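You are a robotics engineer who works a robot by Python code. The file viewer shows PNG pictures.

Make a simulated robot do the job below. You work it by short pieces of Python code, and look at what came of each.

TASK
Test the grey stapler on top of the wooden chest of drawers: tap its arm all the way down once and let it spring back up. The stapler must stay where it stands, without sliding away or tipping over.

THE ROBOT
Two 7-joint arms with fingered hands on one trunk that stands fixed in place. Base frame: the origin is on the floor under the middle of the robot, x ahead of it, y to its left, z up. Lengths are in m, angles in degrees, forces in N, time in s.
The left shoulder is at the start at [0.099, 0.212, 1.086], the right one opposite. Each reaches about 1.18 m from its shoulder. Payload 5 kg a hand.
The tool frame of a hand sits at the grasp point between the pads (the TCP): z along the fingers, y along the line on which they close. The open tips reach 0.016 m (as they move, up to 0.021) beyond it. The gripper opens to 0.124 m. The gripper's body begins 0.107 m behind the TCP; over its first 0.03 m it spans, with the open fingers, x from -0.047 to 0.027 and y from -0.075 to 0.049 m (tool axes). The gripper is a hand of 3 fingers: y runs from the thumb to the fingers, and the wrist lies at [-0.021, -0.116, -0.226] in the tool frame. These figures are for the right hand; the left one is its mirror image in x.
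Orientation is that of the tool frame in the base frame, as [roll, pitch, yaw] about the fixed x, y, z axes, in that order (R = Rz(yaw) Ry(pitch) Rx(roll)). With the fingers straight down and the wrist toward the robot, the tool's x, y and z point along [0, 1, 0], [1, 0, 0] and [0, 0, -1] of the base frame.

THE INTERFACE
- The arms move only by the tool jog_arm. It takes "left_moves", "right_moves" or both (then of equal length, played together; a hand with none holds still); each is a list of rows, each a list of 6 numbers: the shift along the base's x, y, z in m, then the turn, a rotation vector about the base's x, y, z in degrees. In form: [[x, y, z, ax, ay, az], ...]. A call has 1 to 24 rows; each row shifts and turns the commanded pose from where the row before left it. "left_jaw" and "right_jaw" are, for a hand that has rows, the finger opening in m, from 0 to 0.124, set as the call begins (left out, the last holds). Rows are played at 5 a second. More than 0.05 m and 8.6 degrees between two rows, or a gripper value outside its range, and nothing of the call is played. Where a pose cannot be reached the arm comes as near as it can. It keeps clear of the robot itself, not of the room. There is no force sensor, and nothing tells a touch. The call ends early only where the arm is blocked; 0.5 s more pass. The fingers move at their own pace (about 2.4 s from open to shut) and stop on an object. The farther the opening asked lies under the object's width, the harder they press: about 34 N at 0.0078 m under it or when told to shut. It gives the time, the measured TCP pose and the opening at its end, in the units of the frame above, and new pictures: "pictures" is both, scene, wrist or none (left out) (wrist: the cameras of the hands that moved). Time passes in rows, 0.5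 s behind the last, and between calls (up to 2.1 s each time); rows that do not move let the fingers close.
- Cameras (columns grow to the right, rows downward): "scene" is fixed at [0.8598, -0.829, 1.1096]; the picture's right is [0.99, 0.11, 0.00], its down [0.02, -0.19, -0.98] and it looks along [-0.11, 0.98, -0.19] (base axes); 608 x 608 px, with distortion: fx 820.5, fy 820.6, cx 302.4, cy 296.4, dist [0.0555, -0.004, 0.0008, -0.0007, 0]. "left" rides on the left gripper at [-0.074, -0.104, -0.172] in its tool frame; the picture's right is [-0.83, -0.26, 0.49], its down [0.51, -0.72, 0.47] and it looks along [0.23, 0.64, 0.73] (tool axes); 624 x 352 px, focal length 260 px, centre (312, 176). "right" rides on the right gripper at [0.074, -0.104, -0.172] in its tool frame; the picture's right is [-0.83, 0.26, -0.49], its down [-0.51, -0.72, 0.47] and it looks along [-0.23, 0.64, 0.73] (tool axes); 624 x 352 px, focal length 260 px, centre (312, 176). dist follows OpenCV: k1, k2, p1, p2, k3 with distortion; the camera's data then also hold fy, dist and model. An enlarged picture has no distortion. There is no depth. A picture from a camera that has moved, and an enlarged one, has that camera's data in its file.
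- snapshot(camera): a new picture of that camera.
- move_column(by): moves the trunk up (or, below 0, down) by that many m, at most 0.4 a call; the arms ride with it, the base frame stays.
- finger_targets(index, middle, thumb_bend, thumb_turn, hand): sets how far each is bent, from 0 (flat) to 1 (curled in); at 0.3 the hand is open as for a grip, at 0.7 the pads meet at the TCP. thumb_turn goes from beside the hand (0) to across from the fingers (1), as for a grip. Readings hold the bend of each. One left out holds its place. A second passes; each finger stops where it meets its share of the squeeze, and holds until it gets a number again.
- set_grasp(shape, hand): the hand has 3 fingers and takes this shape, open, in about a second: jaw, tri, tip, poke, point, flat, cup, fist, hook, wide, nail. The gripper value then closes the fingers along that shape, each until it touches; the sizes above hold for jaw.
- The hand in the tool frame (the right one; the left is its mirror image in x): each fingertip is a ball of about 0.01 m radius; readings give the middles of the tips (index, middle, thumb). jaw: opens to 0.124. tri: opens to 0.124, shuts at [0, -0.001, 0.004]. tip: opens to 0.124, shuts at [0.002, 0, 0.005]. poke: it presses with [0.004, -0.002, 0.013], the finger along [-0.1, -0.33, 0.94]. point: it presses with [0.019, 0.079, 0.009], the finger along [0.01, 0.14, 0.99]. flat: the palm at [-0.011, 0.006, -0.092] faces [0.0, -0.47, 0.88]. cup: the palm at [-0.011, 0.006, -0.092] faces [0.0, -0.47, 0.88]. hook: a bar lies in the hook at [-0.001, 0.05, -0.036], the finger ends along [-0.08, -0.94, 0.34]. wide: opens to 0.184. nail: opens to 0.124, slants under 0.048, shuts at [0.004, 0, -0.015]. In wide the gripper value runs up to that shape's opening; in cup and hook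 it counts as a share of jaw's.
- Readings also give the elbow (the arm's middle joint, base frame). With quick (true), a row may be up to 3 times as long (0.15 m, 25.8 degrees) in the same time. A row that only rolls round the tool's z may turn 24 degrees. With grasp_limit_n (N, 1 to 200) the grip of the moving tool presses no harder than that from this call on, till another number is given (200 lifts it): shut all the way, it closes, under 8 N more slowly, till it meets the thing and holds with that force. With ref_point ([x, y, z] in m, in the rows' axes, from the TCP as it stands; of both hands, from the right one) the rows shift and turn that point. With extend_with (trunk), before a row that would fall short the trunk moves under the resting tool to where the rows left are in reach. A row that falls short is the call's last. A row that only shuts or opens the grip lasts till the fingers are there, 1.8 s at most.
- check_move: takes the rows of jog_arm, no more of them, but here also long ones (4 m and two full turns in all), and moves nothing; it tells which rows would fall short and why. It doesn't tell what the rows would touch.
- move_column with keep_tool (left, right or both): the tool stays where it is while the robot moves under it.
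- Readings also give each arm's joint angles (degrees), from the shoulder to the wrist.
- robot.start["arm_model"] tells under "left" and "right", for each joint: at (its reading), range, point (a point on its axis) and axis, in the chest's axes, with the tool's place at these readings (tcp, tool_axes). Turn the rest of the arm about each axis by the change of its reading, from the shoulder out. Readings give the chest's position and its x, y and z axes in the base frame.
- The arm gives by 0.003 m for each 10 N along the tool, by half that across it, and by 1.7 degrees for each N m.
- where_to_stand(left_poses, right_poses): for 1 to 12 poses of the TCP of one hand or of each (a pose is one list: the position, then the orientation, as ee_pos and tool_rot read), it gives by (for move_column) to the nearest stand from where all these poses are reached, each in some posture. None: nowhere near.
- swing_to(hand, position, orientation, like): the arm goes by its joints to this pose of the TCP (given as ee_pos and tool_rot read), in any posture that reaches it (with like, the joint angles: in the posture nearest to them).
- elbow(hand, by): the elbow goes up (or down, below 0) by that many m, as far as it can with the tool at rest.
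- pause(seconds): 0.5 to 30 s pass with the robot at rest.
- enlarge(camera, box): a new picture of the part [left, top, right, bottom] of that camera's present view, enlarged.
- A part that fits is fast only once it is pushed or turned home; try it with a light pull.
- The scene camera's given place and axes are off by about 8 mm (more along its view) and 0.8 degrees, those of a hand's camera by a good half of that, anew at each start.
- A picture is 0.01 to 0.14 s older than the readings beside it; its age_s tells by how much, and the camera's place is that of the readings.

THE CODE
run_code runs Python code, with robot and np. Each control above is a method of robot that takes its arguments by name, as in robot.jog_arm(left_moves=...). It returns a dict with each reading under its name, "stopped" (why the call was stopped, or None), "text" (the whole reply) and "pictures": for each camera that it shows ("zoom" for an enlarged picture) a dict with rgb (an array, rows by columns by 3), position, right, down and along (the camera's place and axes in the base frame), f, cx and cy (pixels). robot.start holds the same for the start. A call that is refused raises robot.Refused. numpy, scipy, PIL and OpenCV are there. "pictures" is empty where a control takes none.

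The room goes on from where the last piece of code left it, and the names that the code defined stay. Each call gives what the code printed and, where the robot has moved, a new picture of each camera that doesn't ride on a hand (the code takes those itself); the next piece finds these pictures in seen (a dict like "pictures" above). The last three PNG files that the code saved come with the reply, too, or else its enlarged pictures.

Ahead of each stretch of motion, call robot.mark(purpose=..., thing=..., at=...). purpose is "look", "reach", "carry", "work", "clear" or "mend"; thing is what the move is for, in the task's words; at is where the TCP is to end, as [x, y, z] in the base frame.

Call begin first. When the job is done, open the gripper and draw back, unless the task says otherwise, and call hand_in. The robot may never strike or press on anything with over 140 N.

Request:
begin()

```text
The code runs in /workdir/runs/start0.
clock: 0.0
left_ee_pos: [0.7109, 0.2402, 1.0555]
left_tool_rot: [180.0, 0.0, 90.0]
left_width: 0.1235
left_shape: jaw
left_bend: [0.3, 0.3, 0.3, 0.97]
left_fingertips: [[-0.0092, 0.0708, 0.0044], [0.0152, 0.0709, 0.0059], [-0.0001, -0.0722, 0.0016]]
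left_joint angles: [103.8, 46.1, -33.2, 118.1, 58.7, -110.8, 46.2]
left_elbow: [0.4296, 0.5437, 0.9837]
right_ee_pos: [0.69, -0.3671, 0.9947]
right_tool_rot: [180.0, 0.1, 90.0]
right_width: 0.1236
right_shape: jaw
right_bend: [0.3, 0.3, 0.3, 0.97]
right_fingertips: [[0.0091, 0.0712, 0.004], [-0.0152, 0.0713, 0.0045], [0.0006, -0.072, 0.0014]]
right_joint angles: [91.4, 65.7, -29.2, 119.8, -114.5, 93.7, -141.1]
right_elbow: [0.2886, -0.6434, 0.9922]
trunk travel left (down, up): [-0.275, 0.288]
chest position: [0.0825, 0.0001, 1.0981]
chest axes: [[0.8074, -0.0002, -0.59], [0.0002, 1.0, 0.0], [0.59, -0.0001, 0.8074]]
at 0 s; pictures: scene
```

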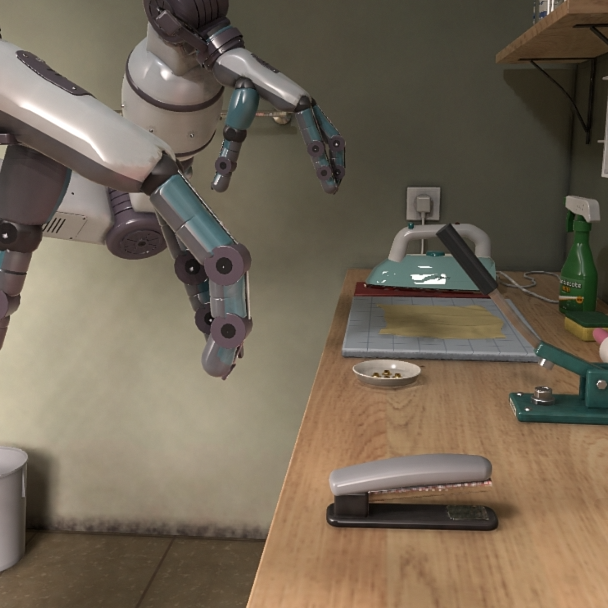

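```python
from PIL import Image
print(robot.start.keys())
for k,v in robot.start.items():
    if k not in ('pictures','text'): print(k,v)
P={}
for c in ['left','right','scene']:
    r=robot.snapshot(camera=c)
    p=r['pictures'][c]; P[c]=p
    print(c,{k:v for k,v in p.items() if k!='rgb'})
    if c!='scene': Image.fromarray(p['rgb']).resize((1248,704),Image.LANCZOS).save(c+'.png')
r=robot.enlarge(camera='scene',box=[310,400,510,600])
z=r['pictures']['zoom']; print({k:v for k,v in z.items() if k!='rgb'}, z['rgb'].shape)
Image.fromarray(z['rgb']).save('z.png')
```

```text
dict_keys(['stopped', 'text', 'clock', 'left_ee_pos', 'left_tool_rot', 'left_width', 'left_shape', 'left_bend', 'left_fingertips', 'left_joint angles', 'left_elbow', 'right_ee_pos', 'right_tool_rot', 'right_width', 'right_shape', 'right_bend', 'right_fingertips', 'right_joint angles', 'right_elbow', 'trunk travel left (down, up)', 'chest position', 'chest axes', 'pictures', 'arm_model'])
stopped None
clock 0.0
left_ee_pos [0.7109, 0.2402, 1.0555]
left_tool_rot [180.0, 0.0, 90.0]
left_width 0.1235
left_shape jaw
left_bend [0.3, 0.3, 0.3, 0.97]
left_fingertips [[-0.0092, 0.0708, 0.0044], [0.0152, 0.0709, 0.0059], [-0.0001, -0.0722, 0.0016]]
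left_joint angles [103.8, 46.1, -33.2, 118.1, 58.7, -110.8, 46.2]
left_elbow [0.4296, 0.5437, 0.9837]
right_ee_pos [0.69, -0.3671, 0.9947]
right_tool_rot [180.0, 0.1, 90.0]
right_width 0.1236
right_shape jaw
right_bend [0.3, 0.3, 0.3, 0.97]
right_fingertips [[0.0091, 0.0712, 0.004], [-0.0152, 0.0713, 0.0045], [0.0006, -0.072, 0.0014]]
right_joint angles [91.4, 65.7, -29.2, 119.8, -114.5, 93.7, -141.1]
right_elbow [0.2886, -0.6434, 0.9922]
trunk travel left (down, up) [-0.275, 0.288]
chest position [0.0825, 0.0001, 1.0981]
chest axes [[0.8074, -0.0002, -0.59], [0.0002, 1.0, 0.0], [0.59, -0.0001, 0.8074]]
arm_model {'left': {'at': [103.77, 46.15, -33.24, 118.06, 58.68, -110.85, 46.17], 'range': [[-66.0, 170.0], [-23.0, 147.0], [-147.0, 147.0], [2.0, 144.0], [-164.0, 164.0], [-115.0, 115.0], [-172.0, 172.0]], 'point': [[0.02, 0.1279, 0.0], [0.02, 0.2117, 0.0], [0.1166, 0.3152, 0.0237], [0.3485, 0.5431, 0.1114], [0.3513, 0.4642, 0.234], [0.3053, 0.2618, 0.451], [0.3579, 0.2617, 0.435]], 'axis': [[0.0, -1.0, 0.0], [-0.238, 0.0, 0.9713], [-0.6729, -0.7211, -0.1649], [0.7163, -0.5795, -0.3888], [0.1534, 0.6743, -0.7224], [-0.2092, -0.6923, -0.6906], [-0.9571, 0.0003, 0.2897]], 'slides': [False, False, False, False, False, False, False], 'tcp': [0.5318, 0.2404, 0.3372], 'tool_axes': [[0.0004, 1.0, 0.0003], [0.8074, -0.0005, 0.5901], [0.5901, 0.0, -0.8074]]}, 'right': {'at': [91.36, 65.71, -29.17, 119.8, -114.48, 93.7, -141.1], 'range': [[-66.0, 170.0], [-23.0, 147.0], [-147.0, 147.0], [2.0, 144.0], [-164.0, 164.0], [-115.0, 115.0], [-172.0, 172.0]], 'point': [[0.02, -0.128, 0.0], [0.02, -0.2117, 0.0], [0.079, -0.3425, 0.0014], [0.232, -0.6406, 0.0364], [0.2754, -0.5768, 0.1601], [0.3243, -0.3885, 0.3889], [0.377, -0.3885, 0.373]], 'axis': [[0.0, -1.0, 0.0], [0.0238, 0.0, -0.9997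], [0.4113, -0.9115, 0.0098], [-0.8072, -0.3592, 0.4684], [0.163, 0.627, 0.7618], [-0.1818, 0.778, -0.6014], [0.9572, -0.0001, -0.2895]], 'slides': [False, False, False, False, False, False, False], 'tcp': [0.5509, -0.3672, 0.2752], 'tool_axes': [[0.0, 1.0, -0.0003], [0.8072, 0.0002, 0.5903], [0.5903, -0.0003, -0.8072]]}}
left {'position': array([0.607 , 0.1671, 1.2285]), 'right': array([-0.2627, -0.8292, -0.4933]), 'down': array([-0.7206,  0.5086, -0.4712]), 'along': array([ 0.6416,  0.2317, -0.7312]), 'f': 259.7, 'cx': 312.0, 'cy': 176.0, 'age_s': 0.02}
right {'position': array([ 0.5858, -0.2937,  1.1665]), 'right': array([ 0.2629, -0.8296,  0.4926]), 'down': array([-0.7206, -0.5083, -0.4714]), 'along': array([ 0.6416, -0.2311, -0.7315]), 'f': 259.7, 'cx': 312.0, 'cy': 176.0, 'age_s': 0.036}
scene {'position': array([ 0.8598, -0.829 ,  1.1096]), 'right': array([0.994 , 0.1091, 0.    ]), 'down': array([ 0.0209, -0.1907, -0.9814]), 'along': array([-0.1071,  0.9756, -0.1919]), 'f': 820.5, 'cx': 302.4, 'cy': 296.4, 'fy': 820.6, 'dist': array([ 0.0555, -0.004 ,  0.0008, -0.0007,  0.    ]), 'model': 'radial', 'age_s': 0.018}
{'position': array([ 0.8598, -0.829 ,  1.1096]), 'right': array([0.994 , 0.1091, 0.    ]), 'down': array([ 0.0209, -0.1907, -0.9814]), 'along': array([-0.1071,  0.9756, -0.1919]), 'f': 2504.6, 'cx': -23.3, 'cy': -313.0, 'age_s': 0.018} (608, 608, 3)
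at 0 s; pictures: left.png, right.png, z.png
```

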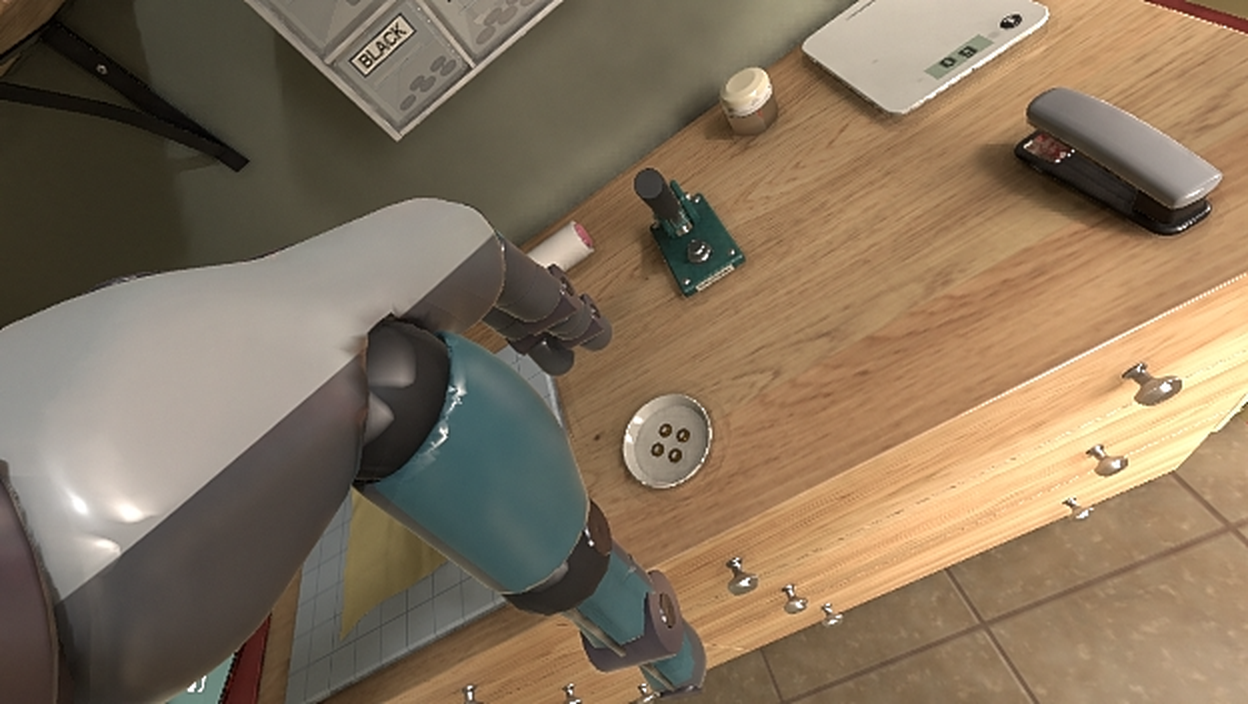

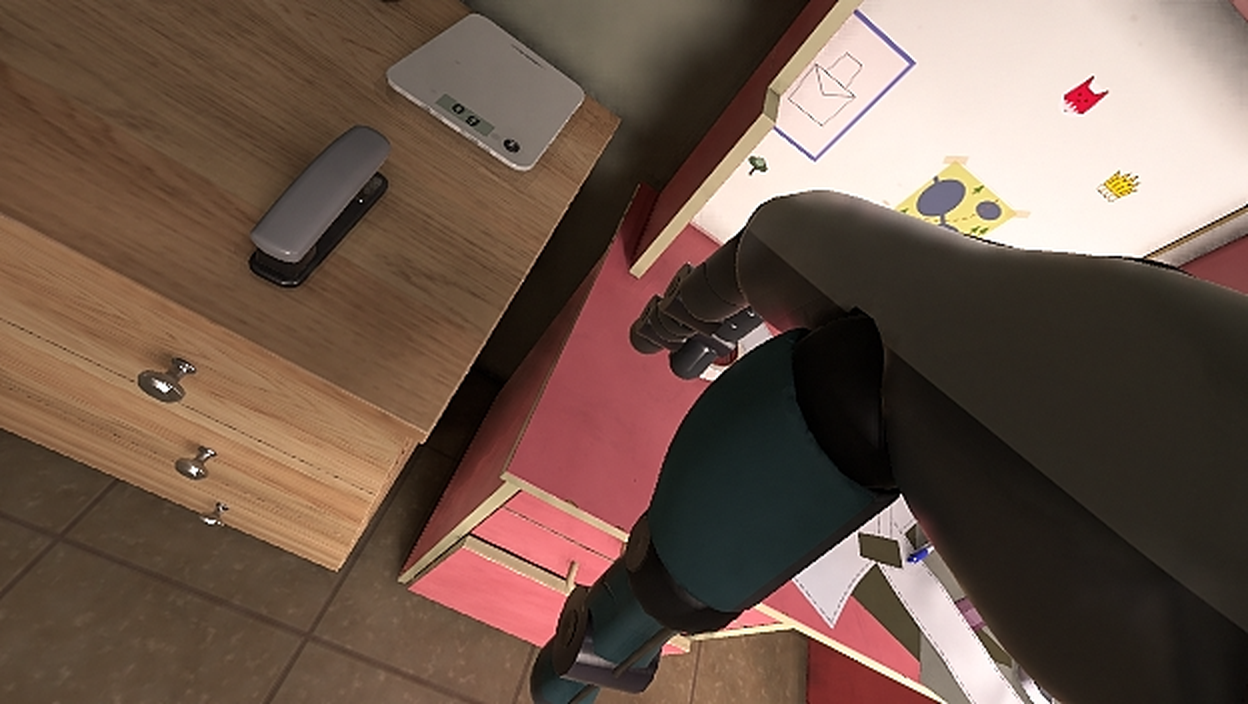

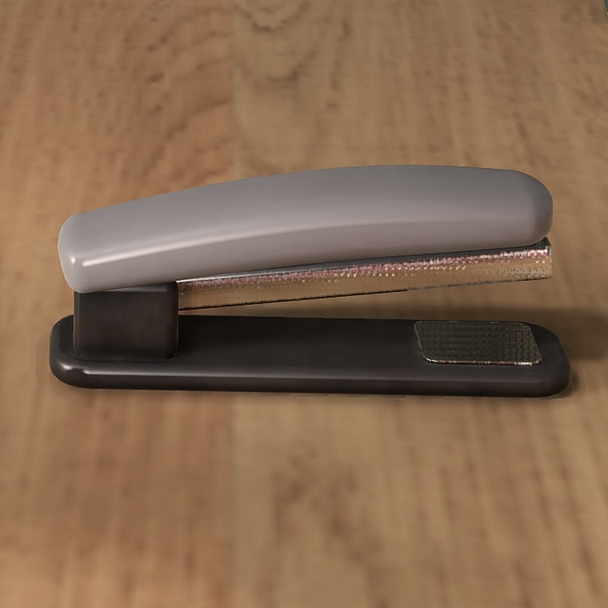

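```python
Z={'scene':z}
r=robot.enlarge(camera='left',box=[495,20,624,149]); Z['left']=r['pictures']['zoom']
r=robot.enlarge(camera='right',box=[100,45,215,160]); Z['right']=r['pictures']['zoom']
for c in ['left','right']:
    p=Z[c]; print(c,{k:v for k,v in p.items() if k!='rgb'},p['rgb'].shape)
    im=p['rgb'].astype(float)/255
    Image.fromarray((255*im**0.7).astype(np.uint8)).resize((p['rgb'].shape[1]*2,p['rgb'].shape[0]*2),Image.LANCZOS).save('z'+c+'.png')
im=Z['scene']['rgb'].astype(float)/255
Image.fromarray((255*im**0.7).astype(np.uint8)).resize((1216,1216),Image.LANCZOS).save('zscene.png')
```

```text
left {'position': array([0.607 , 0.1671, 1.2285]), 'right': array([-0.2627, -0.8292, -0.4933]), 'down': array([-0.7206,  0.5086, -0.4712]), 'along': array([ 0.6416,  0.2317, -0.7312]), 'f': 708.7, 'cx': -227.3, 'cy': 425.7, 'age_s': 0.02} (352, 624, 3)
right {'position': array([ 0.5858, -0.2937,  1.1665]), 'right': array([ 0.2629, -0.8296,  0.4926]), 'down': array([-0.7206, -0.5083, -0.4714]), 'along': array([ 0.6416, -0.2311, -0.7315]), 'f': 795.0, 'cx': 784.9, 'cy': 401.0, 'age_s': 0.036} (352, 624, 3)
at 0 s; pictures: zleft.png, zright.png, zscene.png
```

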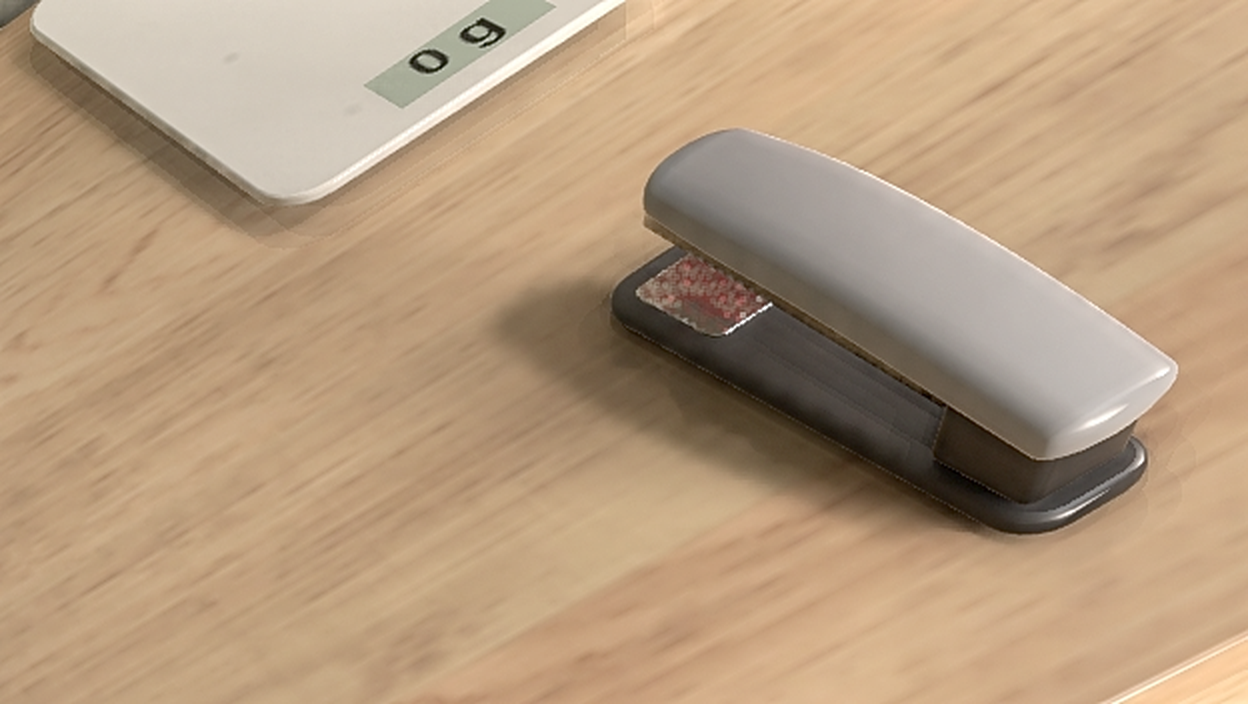

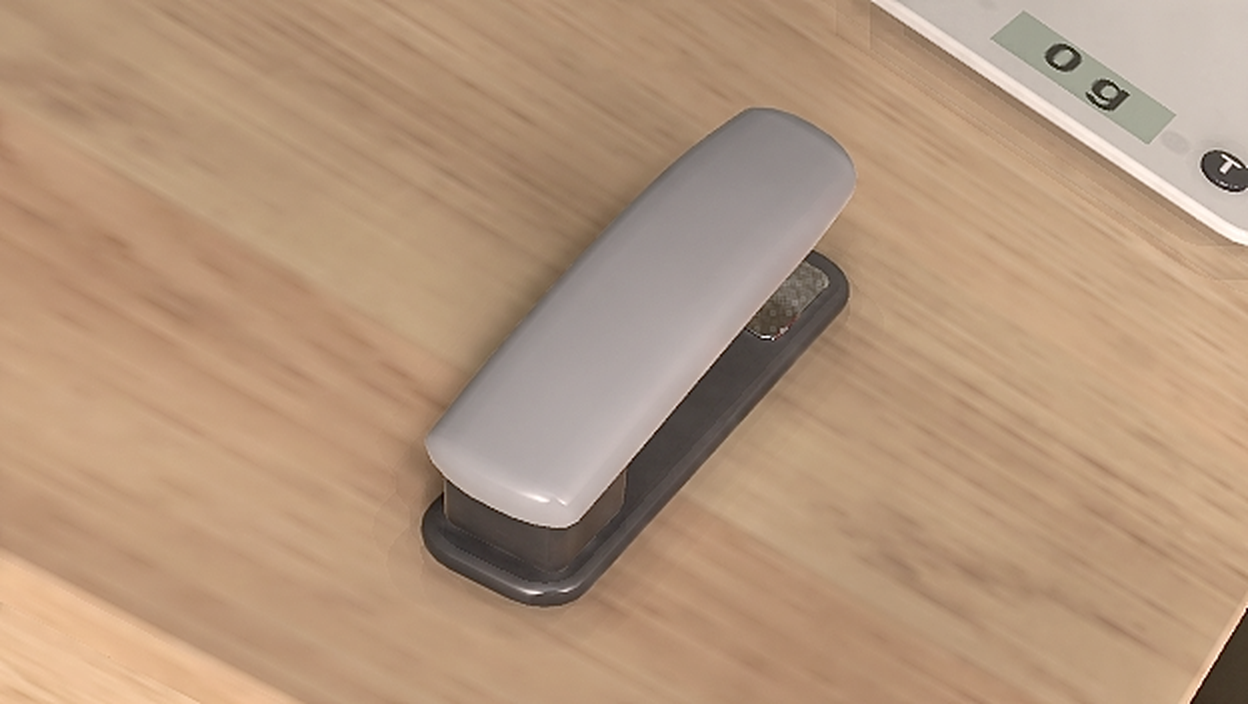

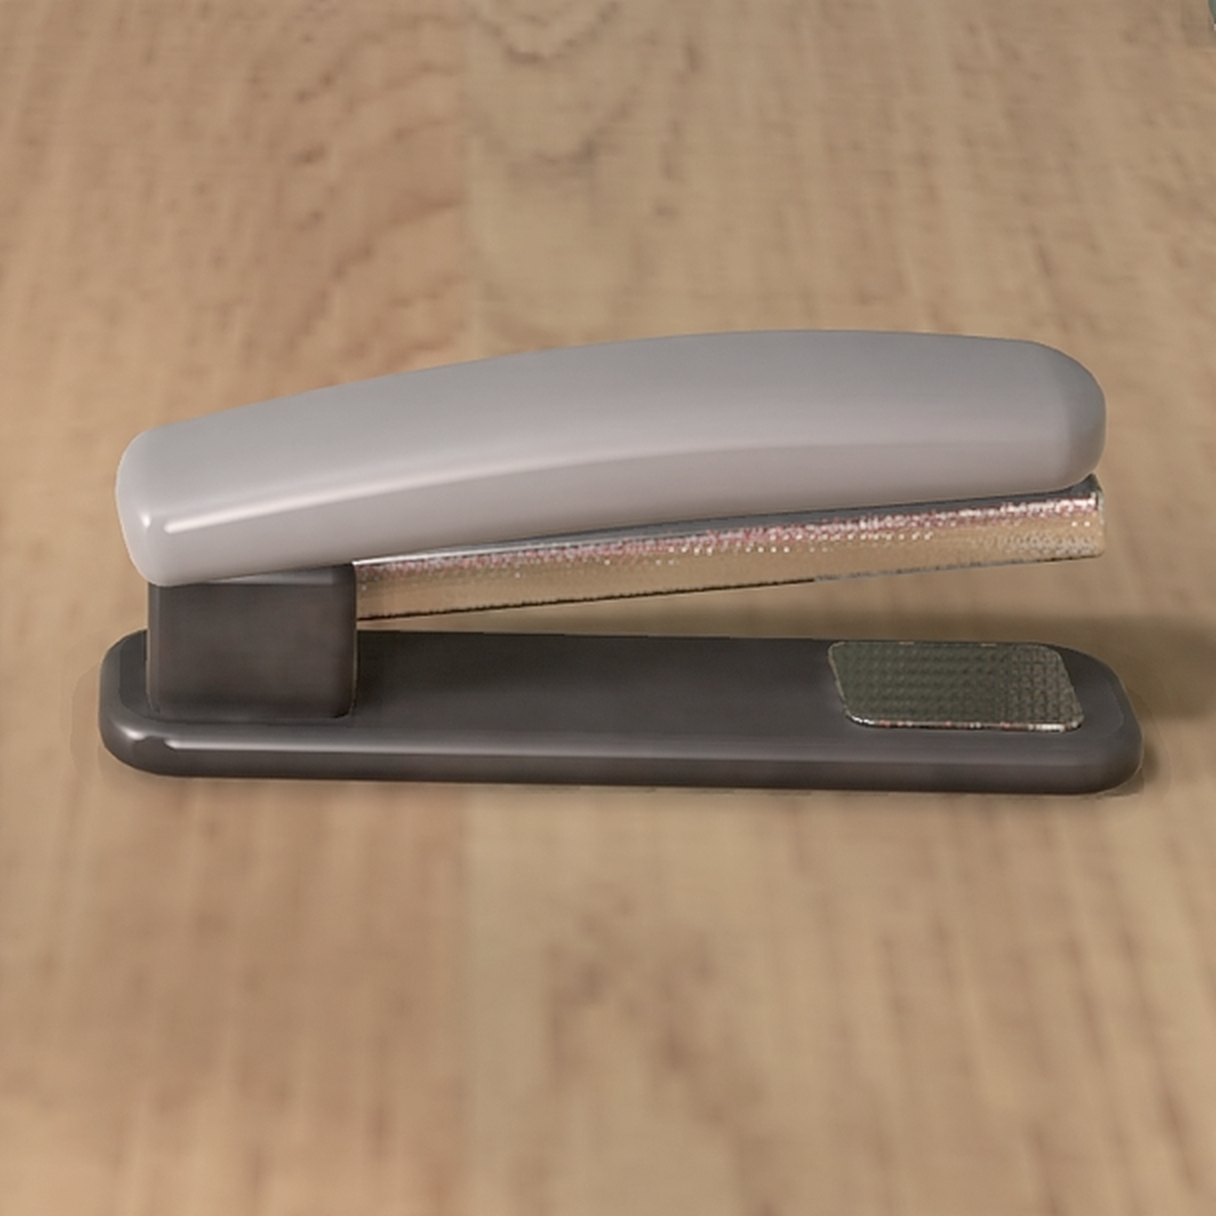

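```python
def ray(p,u,v,s=2):
    u=(u+0.5)/s-0.5; v=(v+0.5)/s-0.5
    d=np.array(p['along'])+np.array(p['right'])*(u-p['cx'])/p['f']+np.array(p['down'])*(v-p['cy'])/p['f']
    return np.array(p['position']),d/np.linalg.norm(d)
def tri(rs):
    A=np.zeros((3,3));b=np.zeros(3)
    for o,d in rs:
        M=np.eye(3)-np.outer(d,d);A+=M;b+=M@o
    x=np.linalg.solve(A,b)
    return x.round(4),[round(float(np.linalg.norm(np.cross(x-o,d))),4) for o,d in rs]
def onz(r,z):
    o,d=r; return (o+d*(z-o[2])/d[2]).round(4)
def ony(r,y):
    o,d=r; return (o+d*(y-o[1])/d[1]).round(4)
L=lambda u,v:ray(Z['left'],u,v); R=lambda u,v:ray(Z['right'],u,v); S=lambda u,v:ray(Z['scene'],u,v)
print('disp',tri([L(365,85),R(1023,11)]),tri([L(402,107),R(990,38)]),tri([L(555,7),R(1146,143)]))
print('anvil h-y',tri([S(850,724),R(770,342)]))
print('anvil f-y',tri([S(1086,729),R(834,280)]))
print('anvil h+y',tri([S(826,642),L(722,338)]))
print('anvil f+y',tri([S(1055,645),L(632,292)]))
print('arm rear -y',tri([S(148,520),R(566,503),L(1174,368)]))
print('arm rear +y',tri([S(135,438),R(428,440),L(1050,440)]))
print('block rear -y bottom',tri([S(152,712),R(555,574),L(1125,462)]))
print('block rear +y bottom',tri([R(445,522),L(1030,503)]))
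print('arm front top mid',tri([S(1075,375),R(812,125),L(685,150)]))
```

```text
disp (array([ 1.094 , -0.1235,  0.8004]), [0.005, 0.005]) (array([ 1.0713, -0.1234,  0.8004]), [0.0052, 0.0052]) (array([ 1.0719, -0.1827,  0.8002]), [0.0051, 0.0051])
anvil h-y (array([ 0.9161, -0.1401,  0.7773]), [0.0009, 0.0009])
anvil f-y (array([ 0.9499, -0.1397,  0.7781]), [0.0009, 0.0009])
anvil h+y (array([ 0.916 , -0.1256,  0.7846]), [0.0038, 0.0038])
anvil f+y (array([ 0.95  , -0.1226,  0.7849]), [0.0043, 0.0043])
arm rear -y (array([ 0.8149, -0.1539,  0.8137]), [0.0041, 0.0049, 0.0059])
arm rear +y (array([ 0.8119, -0.1237,  0.8135]), [0.0047, 0.0049, 0.007])
block rear -y bottom (array([ 0.815 , -0.1513,  0.7821]), [0.0033, 0.0043, 0.0046])
block rear +y bottom (array([ 0.8113, -0.1252,  0.7911]), [0.0053, 0.0053])
arm front top mid (array([ 0.9476, -0.1309,  0.8328]), [0.0046, 0.0043, 0.0063])
at 0 s; pictures: none, as the robot has not moved
```

```python
from scipy.spatial.transform import Rotation as Rot
from PIL import ImageDraw
def proj(p,X):
    d=np.array(X)-np.array(p['position']); zc=d@np.array(p['along'])
    return np.array([p['cx']+p['f']*(d@np.array(p['right']))/zc,p['cy']+p['f']*(d@np.array(p['down']))/zc]),zc
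def tips(r,h):
    Rm=Rot.from_euler('xyz',r[h+'_tool_rot'],degrees=True).as_matrix()
    return [np.array(r[h+'_ee_pos'])+Rm@np.array(t) for t in r[h+'_fingertips']]
def overlay(p,pts,name,s=2,rad=0.01,g=0.7):
    im=Image.fromarray((255*(p['rgb']/255.)**g).astype(np.uint8)); im=im.resize((im.width*s,im.height*s),Image.LANCZOS)
    d=ImageDraw.Draw(im)
    for X in pts:
        uv,zc=proj(p,X); uv=(uv+0.5)*s-0.5; rr=rad*p['f']/zc*s
        d.ellipse([uv[0]-rr,uv[1]-rr,uv[0]+rr,uv[1]+rr],outline=(255,0,0)); print(name,np.round(X,4),uv.round(1),round(rr,1))
    im.save(name)
s0=robot.start
Z['s2']=robot.enlarge(camera='scene',box=[140,130,400,390])['pictures']['zoom']
overlay(Z['s2'],tips(s0,'right')[:2]+tips(s0,'left'),'o1.png')
Z['r2']=robot.enlarge(camera='right',box=[290,120,420,200])['pictures']['zoom']
overlay(Z['r2'],tips(s0,'right')[:2],'o2.png')
Z['l2']=robot.enlarge(camera='left',box=[204,120,334,200])['pictures']['zoom']
overlay(Z['l2'],tips(s0,'left')[:2],'o3.png')
```

```text
o1.png [ 0.7612 -0.358   0.9907] [395.7 971.9] 78.0
o1.png [ 0.7613 -0.3823  0.9902] [ 356.5 1023.3] 81.9
o1.png [0.7817 0.231  1.0511] [898.  244.4] 36.5
o1.png [0.7818 0.2554 1.0496] [904.7 245. ] 35.7
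o1.png [0.6387 0.2401 1.0539] [391.4 229.5] 35.7
o2.png [ 0.7612 -0.358   0.9907] [360.9 396.6] 89.3
o2.png [ 0.7613 -0.3823  0.9902] [532.3 507.9] 87.2
o3.png [0.7817 0.231  1.0511] [901.6 406. ] 89.1
o3.png [0.7818 0.2554 1.0496] [734.9 521.5] 86.8
at 0 s; pictures: o1.png, o2.png, o3.png
```

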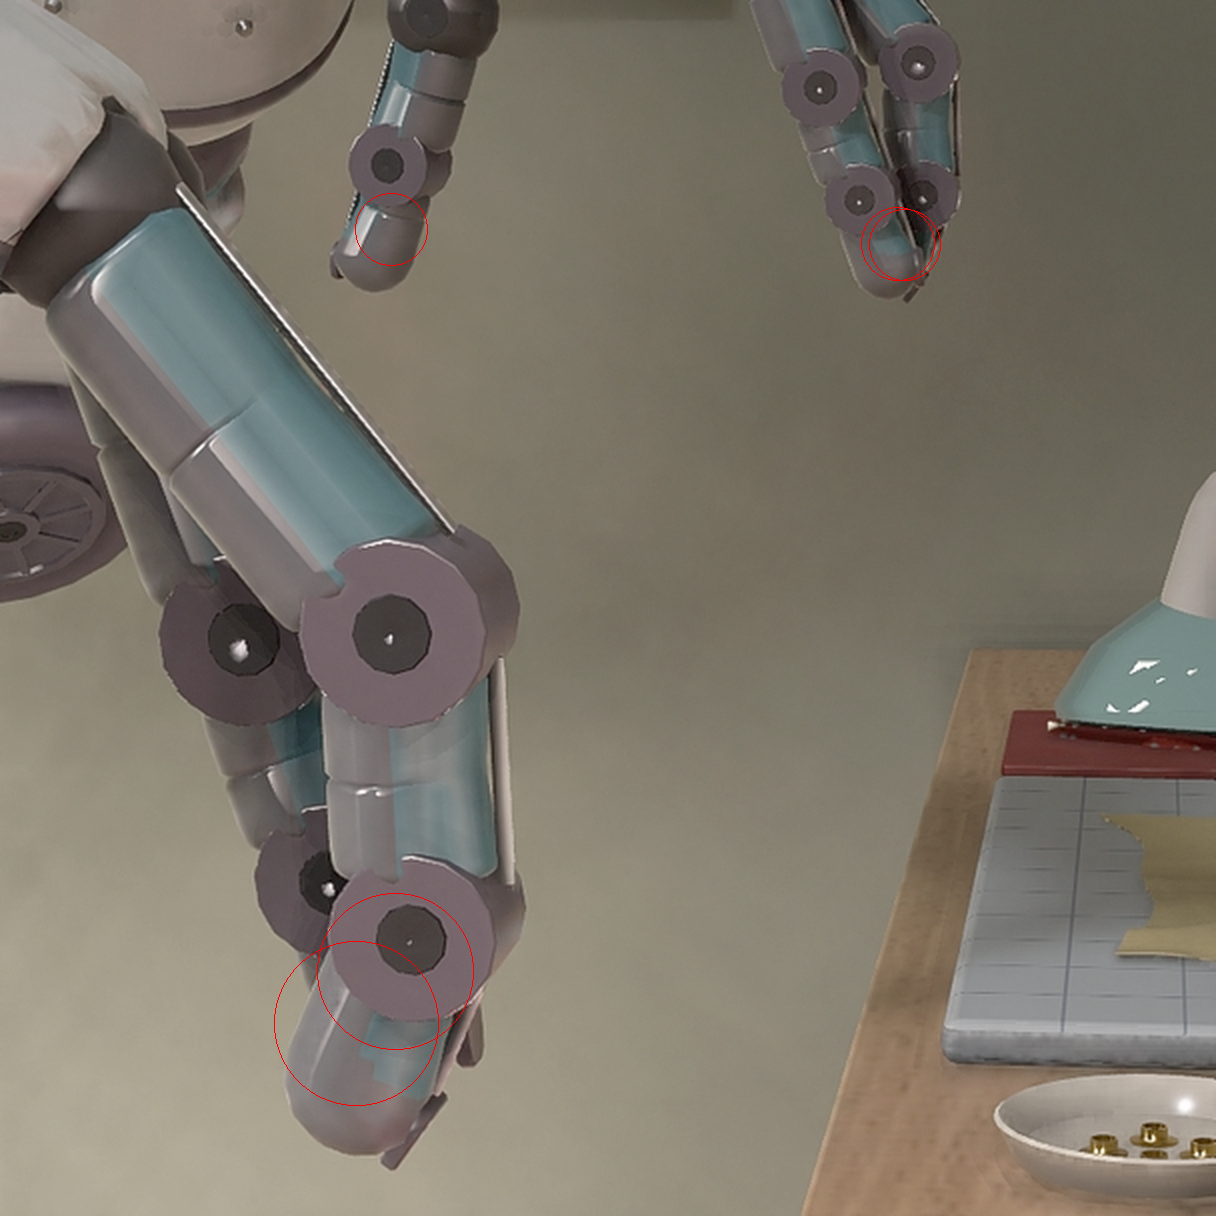

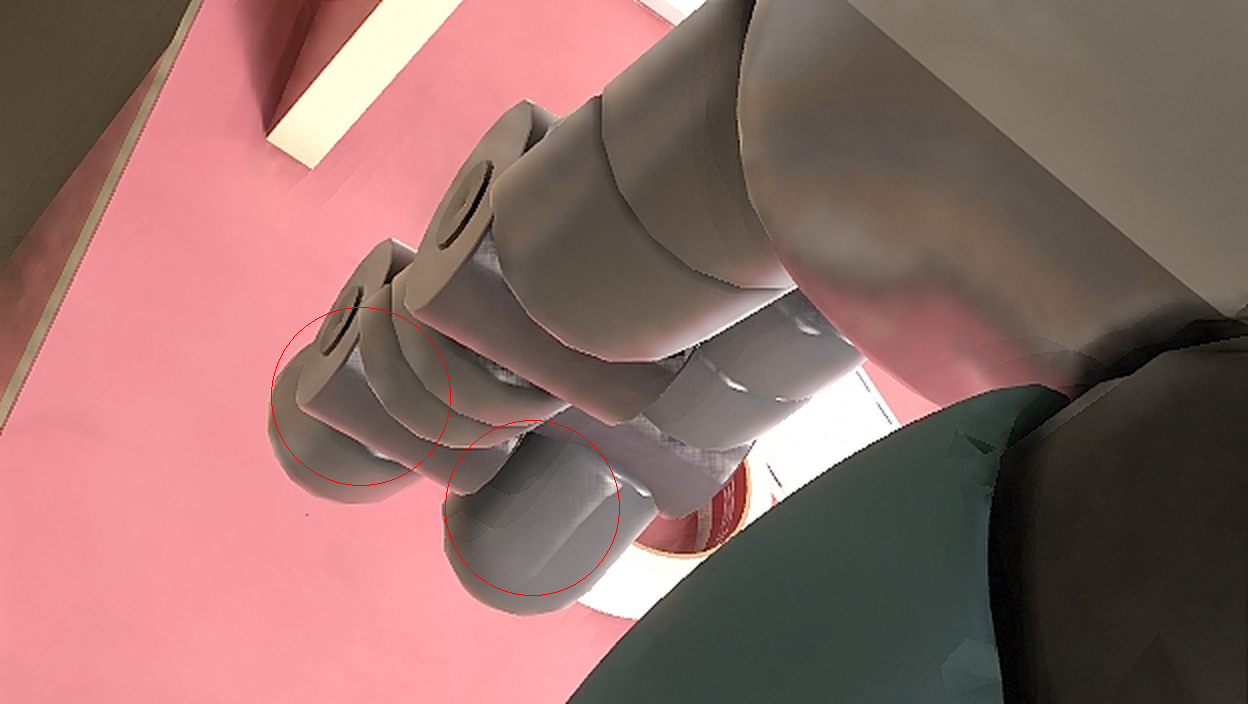

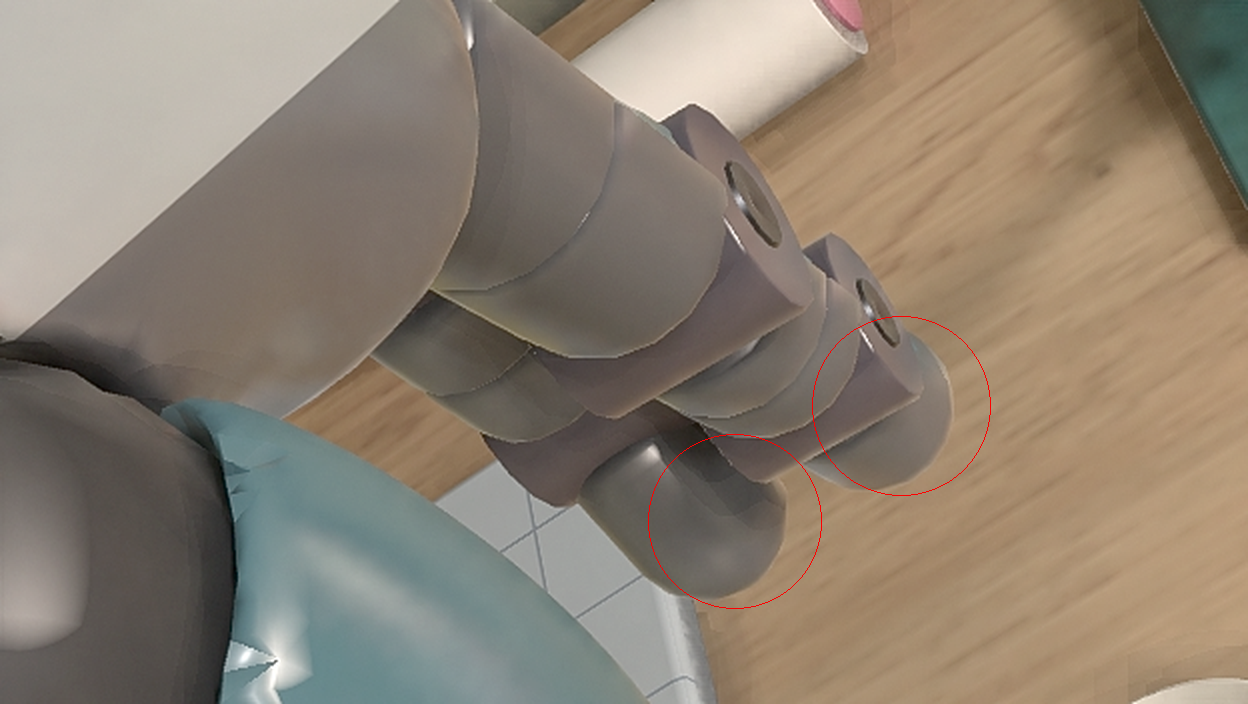

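```python
from scipy.optimize import least_squares
def adj(p,e,kind):
    # e: 3 shift (base, at start orientation => camera axes), 3 rot in camera axes
    C=np.array([p['right'],p['down'],p['along']]).T
    q=dict(p); q['position']=np.array(p['position'])+C@e[:3]
    C2=C@Rot.from_rotvec(e[3:]).as_matrix()
    q['right'],q['down'],q['along']=C2.T
    return q
cams=['scene','left','right']
tr=tips(s0,'right'); tl=tips(s0,'left')
# (cam, picture, uv(2x), sigma px)
known=[(tr[1],[('scene',Z['s2'],(360,1080),8)]),(tl[0],[('scene',Z['s2'],(885,264),5),('left',Z['l2'],(866,402),10)]),
 (tl[2],[('scene',Z['s2'],(376,258),5)]),(tl[1],[('left',Z['l2'],(702,513),10)]),
 (tr[0],[('right',Z['r2'],(355,415),10)]),(tr[1],[('right',Z['r2'],(528,530),10)])]
l=lambda u,v,s=3:('left',Z['left'],(u,v),s); rr_=lambda u,v,s=3:('right',Z['right'],(u,v),s); sc=lambda u,v,s=6:('scene',Z['scene'],(u,v),s)
lf=lambda u,v,s=2:('left',P['left'],(u,v),s); rf=lambda u,v,s=2:('right',P['right'],(u,v),s)
free={'d1':[l(365,85,2),rr_(1023,11,2)],'d2':[l(402,107,2),rr_(990,38,2)],'d3':[l(555,7,2),rr_(1146,143,2)],
 'a1':[sc(850,724),rr_(770,342,4)],'a2':[sc(1086,729),rr_(834,280,4)],'a3':[sc(826,642),l(722,338,4)],'a4':[sc(1055,645),l(632,292,4)],
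 'r1':[sc(148,520,12),rr_(566,503,6),l(1174,368,6)],'r2':[sc(135,438,12),rr_(428,440,6),l(1050,440,6)],
 'b1':[sc(152,712,10),rr_(555,574,6),l(1125,462,6)],'b2':[rr_(445,522,6),l(1030,503,6)],
 'k1':[lf(1157,387),rf(162,385)],'k2':[lf(1108,463),rf(192,466)],'k3':[lf(1078,510),rf(213,517)],'T':[lf(1011,21,1),rf(511,146,1)],
 'g':[lf(668,443,3),('scene',Z['s2'],(1152,1145),8)]}
def solve(known,free,extra=None):
    names=list(free)
    X0=[tri([ray(p,*uv) for c,p,uv,s in free[n]])[0] for n in names]
    def res(x):
        E={c:x[6*i:6*i+6] for i,c in enumerate(cams)}; X=dict(zip(names,x[18:].reshape(-1,3))); out=[]
        for c in cams:
            k=1 if c=='scene' else 0.6
            out+=list(E[c][:3]/(0.005*k))+list(E[c][3:]/np.radians(0.5*k))
        for Xk,obs in known+[(X[n],free[n]) for n in names]:
            for c,p,uv,s in obs:
                out+=list((((proj(adj(p,E[c],c),Xk)[0]+0.5)*2-0.5)-uv)/s)
        for a,b in [('a1','a2'),('a1','a3'),('a1','a4'),('d1','d2'),('d1','d3'),('r1','r2'),('b1','b2')]:
            out.append((X[a][2]-X[b][2])/0.0005)
        for a,b in [('k1','k2'),('k1','k3')]:
            out+=list((X[a][:2]-X[b][:2])/0.002)
        return np.array(out)
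    so=least_squares(res,np.r_[np.zeros(18),np.ravel(X0)],x_scale=0.01)
    E={c:so.x[6*i:6*i+6] for i,c in enumerate(cams)}; X=dict(zip(names,so.x[18:].reshape(-1,3)))
    cov=np.linalg.inv(so.jac.T@so.jac); sd=np.sqrt(np.diag(cov))
    print('cost',so.cost,len(so.fun)-len(so.x))
    for c in cams: print(c,E[c][:3].round(4),np.degrees(E[c][3:]).round(2))
    for i,n in enumerate(names): print(n,X[n].round(4),sd[18+3*i:21+3*i].round(4))
    return E,X
E,X=solve(known,free)
```

```text
cost 11.313085455720168 47
scene [-0.0027 -0.0051  0.0047] [0.12 0.28 0.4 ]
left [ 0.0027 -0.0008  0.0009] [-0.41  0.17  0.27]
right [-0.     -0.0019  0.0044] [0.05 0.29 0.1 ]
d1 [ 1.0941 -0.1263  0.7975] [0.0029 0.0015 0.0022]
d2 [ 1.0714 -0.1261  0.7975] [0.0028 0.0014 0.0022]
d3 [ 1.0715 -0.1851  0.7975] [0.0028 0.0015 0.0022]
a1 [ 0.9134 -0.1465  0.7876] [0.0016 0.0015 0.0017]
a2 [ 0.9468 -0.1456  0.7875] [0.0018 0.0016 0.0017]
a3 [ 0.9115 -0.1223  0.7877] [0.0016 0.0015 0.0017]
a4 [ 0.9453 -0.1196  0.7876] [0.0017 0.0015 0.0017]
r1 [ 0.8133 -0.1542  0.8176] [0.0015 0.0013 0.0016]
r2 [ 0.8109 -0.1242  0.8176] [0.0015 0.0013 0.0016]
b1 [ 0.8133 -0.1518  0.7873] [0.0015 0.0014 0.0017]
b2 [ 0.8123 -0.1273  0.7874] [0.0017 0.0014 0.0018]
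k1 [ 0.7466 -0.0947  0.6582] [0.0018 0.0017 0.0036]
k2 [ 0.7469 -0.0944  0.4449] [0.0022 0.002  0.0067]
k3 [ 0.7479 -0.0956  0.2086] [0.0025 0.0023 0.0114]
T [ 1.0824 -0.2104  0.7992] [0.0032 0.0017 0.0026]
g [0.8574 0.2944 0.786 ] [0.0024 0.0036 0.0032]
at 0 s; pictures: none, as the robot has not moved
```

```python
ZA={c:adj(Z[c],E[c],c) for c in cams}
c0=np.array([0.812,-0.1393,0]); yaw=np.radians(2.8)
ex=np.array([np.cos(yaw),np.sin(yaw),0]); ey=np.array([-np.sin(yaw),np.cos(yaw),0])
def onside(c,u,v,w):
    o,d=ray(ZA[c],u,v); t=(w-(o-c0)@ey)/(d@ey); X_=o+t*d
    return np.array([(X_-c0)@ex,X_[2]]).round(4)
print('mag bottom front',[onside('scene',1100,555,w) for w in(-0.01,-0.012,-0.014)])
print('mag bottom rear',[onside('scene',360,618,w) for w in(-0.01,-0.012,-0.014)])
print('mag top front',onside('scene',1100,492,-0.012))
print('base bottom',onside('scene',600,787,-0.018),onside('scene',1142,760,-0.01),onside('scene',100,720,-0.01))
print('block',onside('scene',355,565,-0.014),onside('scene',355,712,-0.014))
sil={'scene':[[(150,428),(300,392),(450,361),(600,340),(750,331),(900,332),(1040,343)],[(165,586),(355,563),(600,532),(800,511),(1060,488)]],
 'left':[[(740,128),(800,146),(900,190),(1000,246),(1100,311),(1174,362)],[(650,214),(770,291),(950,407),(1035,458)]],
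 'right':[[(745,110),(680,156),(600,236),(520,327),(428,436)],[(850,198),(810,250),(740,333),(628,464),(580,520)]]}
import matplotlib; matplotlib.use('Agg'); import matplotlib.pyplot as plt
fig,ax=plt.subplots(1,3,figsize=(18,7))
for a,s in zip(ax,[0.06,0.10,0.12]):
    for c in sil:
        for cur in sil[c]:
            cur=np.array(cur,float); pts=[]
            for i in range(len(cur)-1):
                for t in np.linspace(0,1,40):
                    u,v=cur[i]*(1-t)+cur[i+1]*t
                    o,d=ray(ZA[c],u,v)
                    if abs(d@ex)<1e-3: continue
                    Xp=o+d*(s-(o-c0)@ex)/(d@ex); pts.append([(Xp-c0)@ey,Xp[2]])
            pts=np.array(pts); a.plot(pts[:,0],pts[:,1],label=c)
    a.set_xlim(-0.03,0.03);a.set_ylim(0.79,0.85);a.set_aspect('equal');a.grid();a.set_title(str(s));a.legend()
plt.tight_layout();plt.savefig('cs.png',dpi=70)
```

```text
mag bottom front [array([0.1358, 0.8125]), array([0.1354, 0.8134]), array([0.1351, 0.8143])]
mag bottom rear [array([0.0309, 0.8009]), array([0.0309, 0.8018]), array([0.0308, 0.8027])]
mag top front [0.1351 0.8229]
base bottom [0.0651 0.7794] [0.1429 0.7812] [-0.0065  0.7844]
block [0.03   0.8108] [0.0302 0.7883]
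Traceback (most recent call last):
  File "code6", line 16, in <module>
    import matplotlib; matplotlib.use('Agg'); import matplotlib.pyplot as plt
    ^^^^^^^^^^^^^^^^^
ModuleNotFoundError: No module named 'matplotlib'
at 0 s; pictures: none, as the robot has not moved
```

```python
im=Image.new('RGB',(1800,620),'white'); d_=ImageDraw.Draw(im)
col={'scene':'red','left':'green','right':'blue'}
for k,s in enumerate([0.06,0.10,0.12]):
    sub=Image.new('RGB',(600,620),'white'); d_=ImageDraw.Draw(sub)
    f=lambda w,z_:(300+w*1e4,(0.855-z_)*1e4)
    for w in np.arange(-0.03,0.031,0.01): d_.line([f(w,0.79),f(w,0.855)],fill='grey'); d_.text(f(w,0.797),'%.2f'%w,fill='black')
    for z_ in np.arange(0.80,0.851,0.01): d_.line([f(-0.03,z_),f(0.03,z_)],fill='grey'); d_.text(f(-0.029,z_),'%.2f'%z_,fill='black')
    for c in sil:
        for cur in sil[c]:
            cur=np.array(cur,float); pts=[]
            for i in range(len(cur)-1):
                for t in np.linspace(0,1,40):
                    u,v=cur[i]*(1-t)+cur[i+1]*t
                    o,d=ray(ZA[c],u,v)
                    if abs(d@ex)<1e-3: continue
                    Xp=o+d*(s-(o-c0)@ex)/(d@ex)
                    if abs((Xp-c0)@ey)<0.06 and abs(Xp[2]-0.82)<0.06: pts.append(f((Xp-c0)@ey,Xp[2]))
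            if len(pts)>1: d_.line(pts,fill=col[c],width=2)
    im.paste(sub,(600*k,0))
im.save('cs.png')
for u,v in sil['scene'][0]: print([onside('scene',u,v,w) for w in (0.0,0.01)])
for u,v in sil['scene'][1]: print(onside('scene',u,v,-0.016))
```

```text
[array([5.000e-04, 8.252e-01]), array([4.00e-04, 8.21e-01])]
[array([0.0222, 0.8311]), array([0.0224, 0.827 ])]
[array([0.0438, 0.8362]), array([0.0443, 0.8321])]
[array([0.0653, 0.8397]), array([0.0661, 0.8357])]
[array([0.0867, 0.8414]), array([0.0878, 0.8375])]
[array([0.108 , 0.8416]), array([0.1094, 0.8377])]
[array([0.128 , 0.8403]), array([0.1297, 0.8363])]
[0.003 0.808]
[0.03  0.812]
[0.0645 0.8173]
[0.0926 0.821 ]
[0.1288 0.8251]
at 0 s; pictures: cs.png
```

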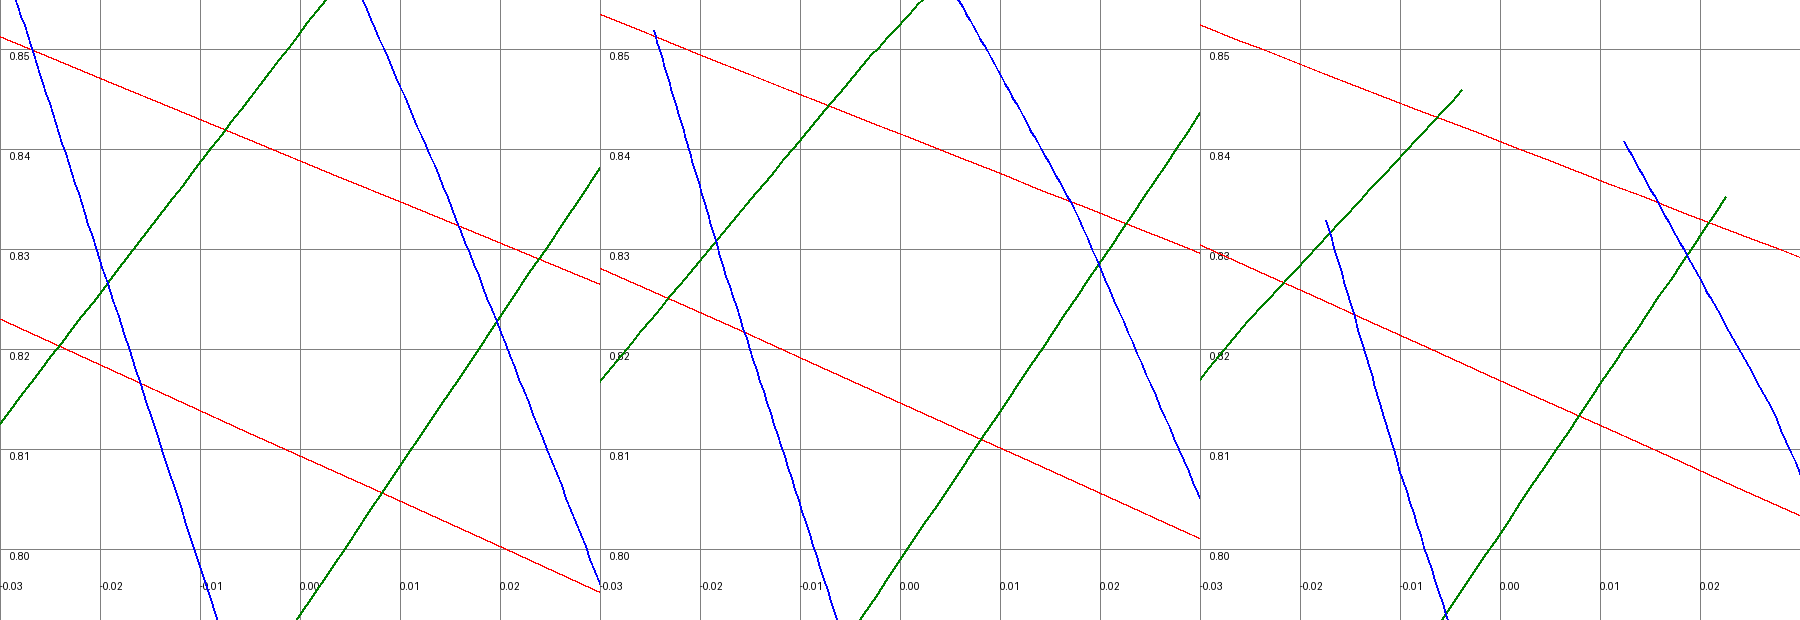

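```python
press=c0+ex*0.108+ey*0.0005+np.array([0,0,0.839]); print(press)
robot.mark(purpose='reach',thing='grey stapler arm',at=[float(v) for v in press+np.array([0,0,0.04])])
r=robot.set_grasp(shape='poke',hand='right'); print(r['text'])
s1=r
p=robot.enlarge(camera='scene',box=[0,100,330,430])['pictures']['zoom']
overlay(adj(p,E['scene'],'scene'),tips(r,'right'),'o1.png')
p=robot.snapshot(camera='right')['pictures']['right']
overlay(adj(p,E['right'],'right'),tips(r,'right'),'o2.png')
```

```text
[ 0.91984664 -0.13352482  0.839     ]
clock: 1.6
left_ee_pos: [0.7107, 0.2403, 1.0556]
left_tool_rot: [180.0, 0.0, 90.0]
left_width: 0.1235
left_shape: jaw
left_bend: [0.3, 0.3, 0.3, 0.97]
left_fingertips: [[-0.0092, 0.0708, 0.0044], [0.0152, 0.0709, 0.0059], [-0.0001, -0.0722, 0.0016]]
left_joint angles: [103.8, 46.1, -33.2, 118.1, 58.7, -110.8, 46.2]
left_elbow: [0.4296, 0.5437, 0.9837]
right_ee_pos: [0.6898, -0.3671, 0.9948]
right_tool_rot: [179.9, 0.1, 90.0]
right_width: 0.0
right_shape: poke
right_bend: [0.71, 0.92, 1.0, 0.86]
right_fingertips: [[0.0042, 0.0011, 0.0038], [-0.0133, -0.0042, -0.055], [0.0203, 0.0018, -0.0435]]
right_joint angles: [91.3, 65.8, -29.1, 119.8, -114.5, 93.6, -141.1]
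right_elbow: [0.2886, -0.6434, 0.9922]
trunk travel left (down, up): [-0.275, 0.288]
chest position: [0.0824, 0.0001, 1.0981]
chest axes: [[0.8074, 0.0, -0.59], [0.0, 1.0, 0.0], [0.59, 0.0, 0.8074]]
o1.png [ 0.6909 -0.3629  0.991 ] [390.6 915.2] 61.8
o1.png [ 0.6855 -0.3803  1.0498] [298.4 569.4] 65.5
o1.png [ 0.6915 -0.3467  1.0383] [412.6 610.9] 61.0
o2.png [ 0.6909 -0.3629  0.991 ] [618.6 462.9] 25.0
o2.png [ 0.6855 -0.3803  1.0498] [749.7 443.6] 31.4
o2.png [ 0.6915 -0.3467  1.0383] [648.5 392.5] 30.6
at 2 s; pictures: scene, o1.png, o2.png
```

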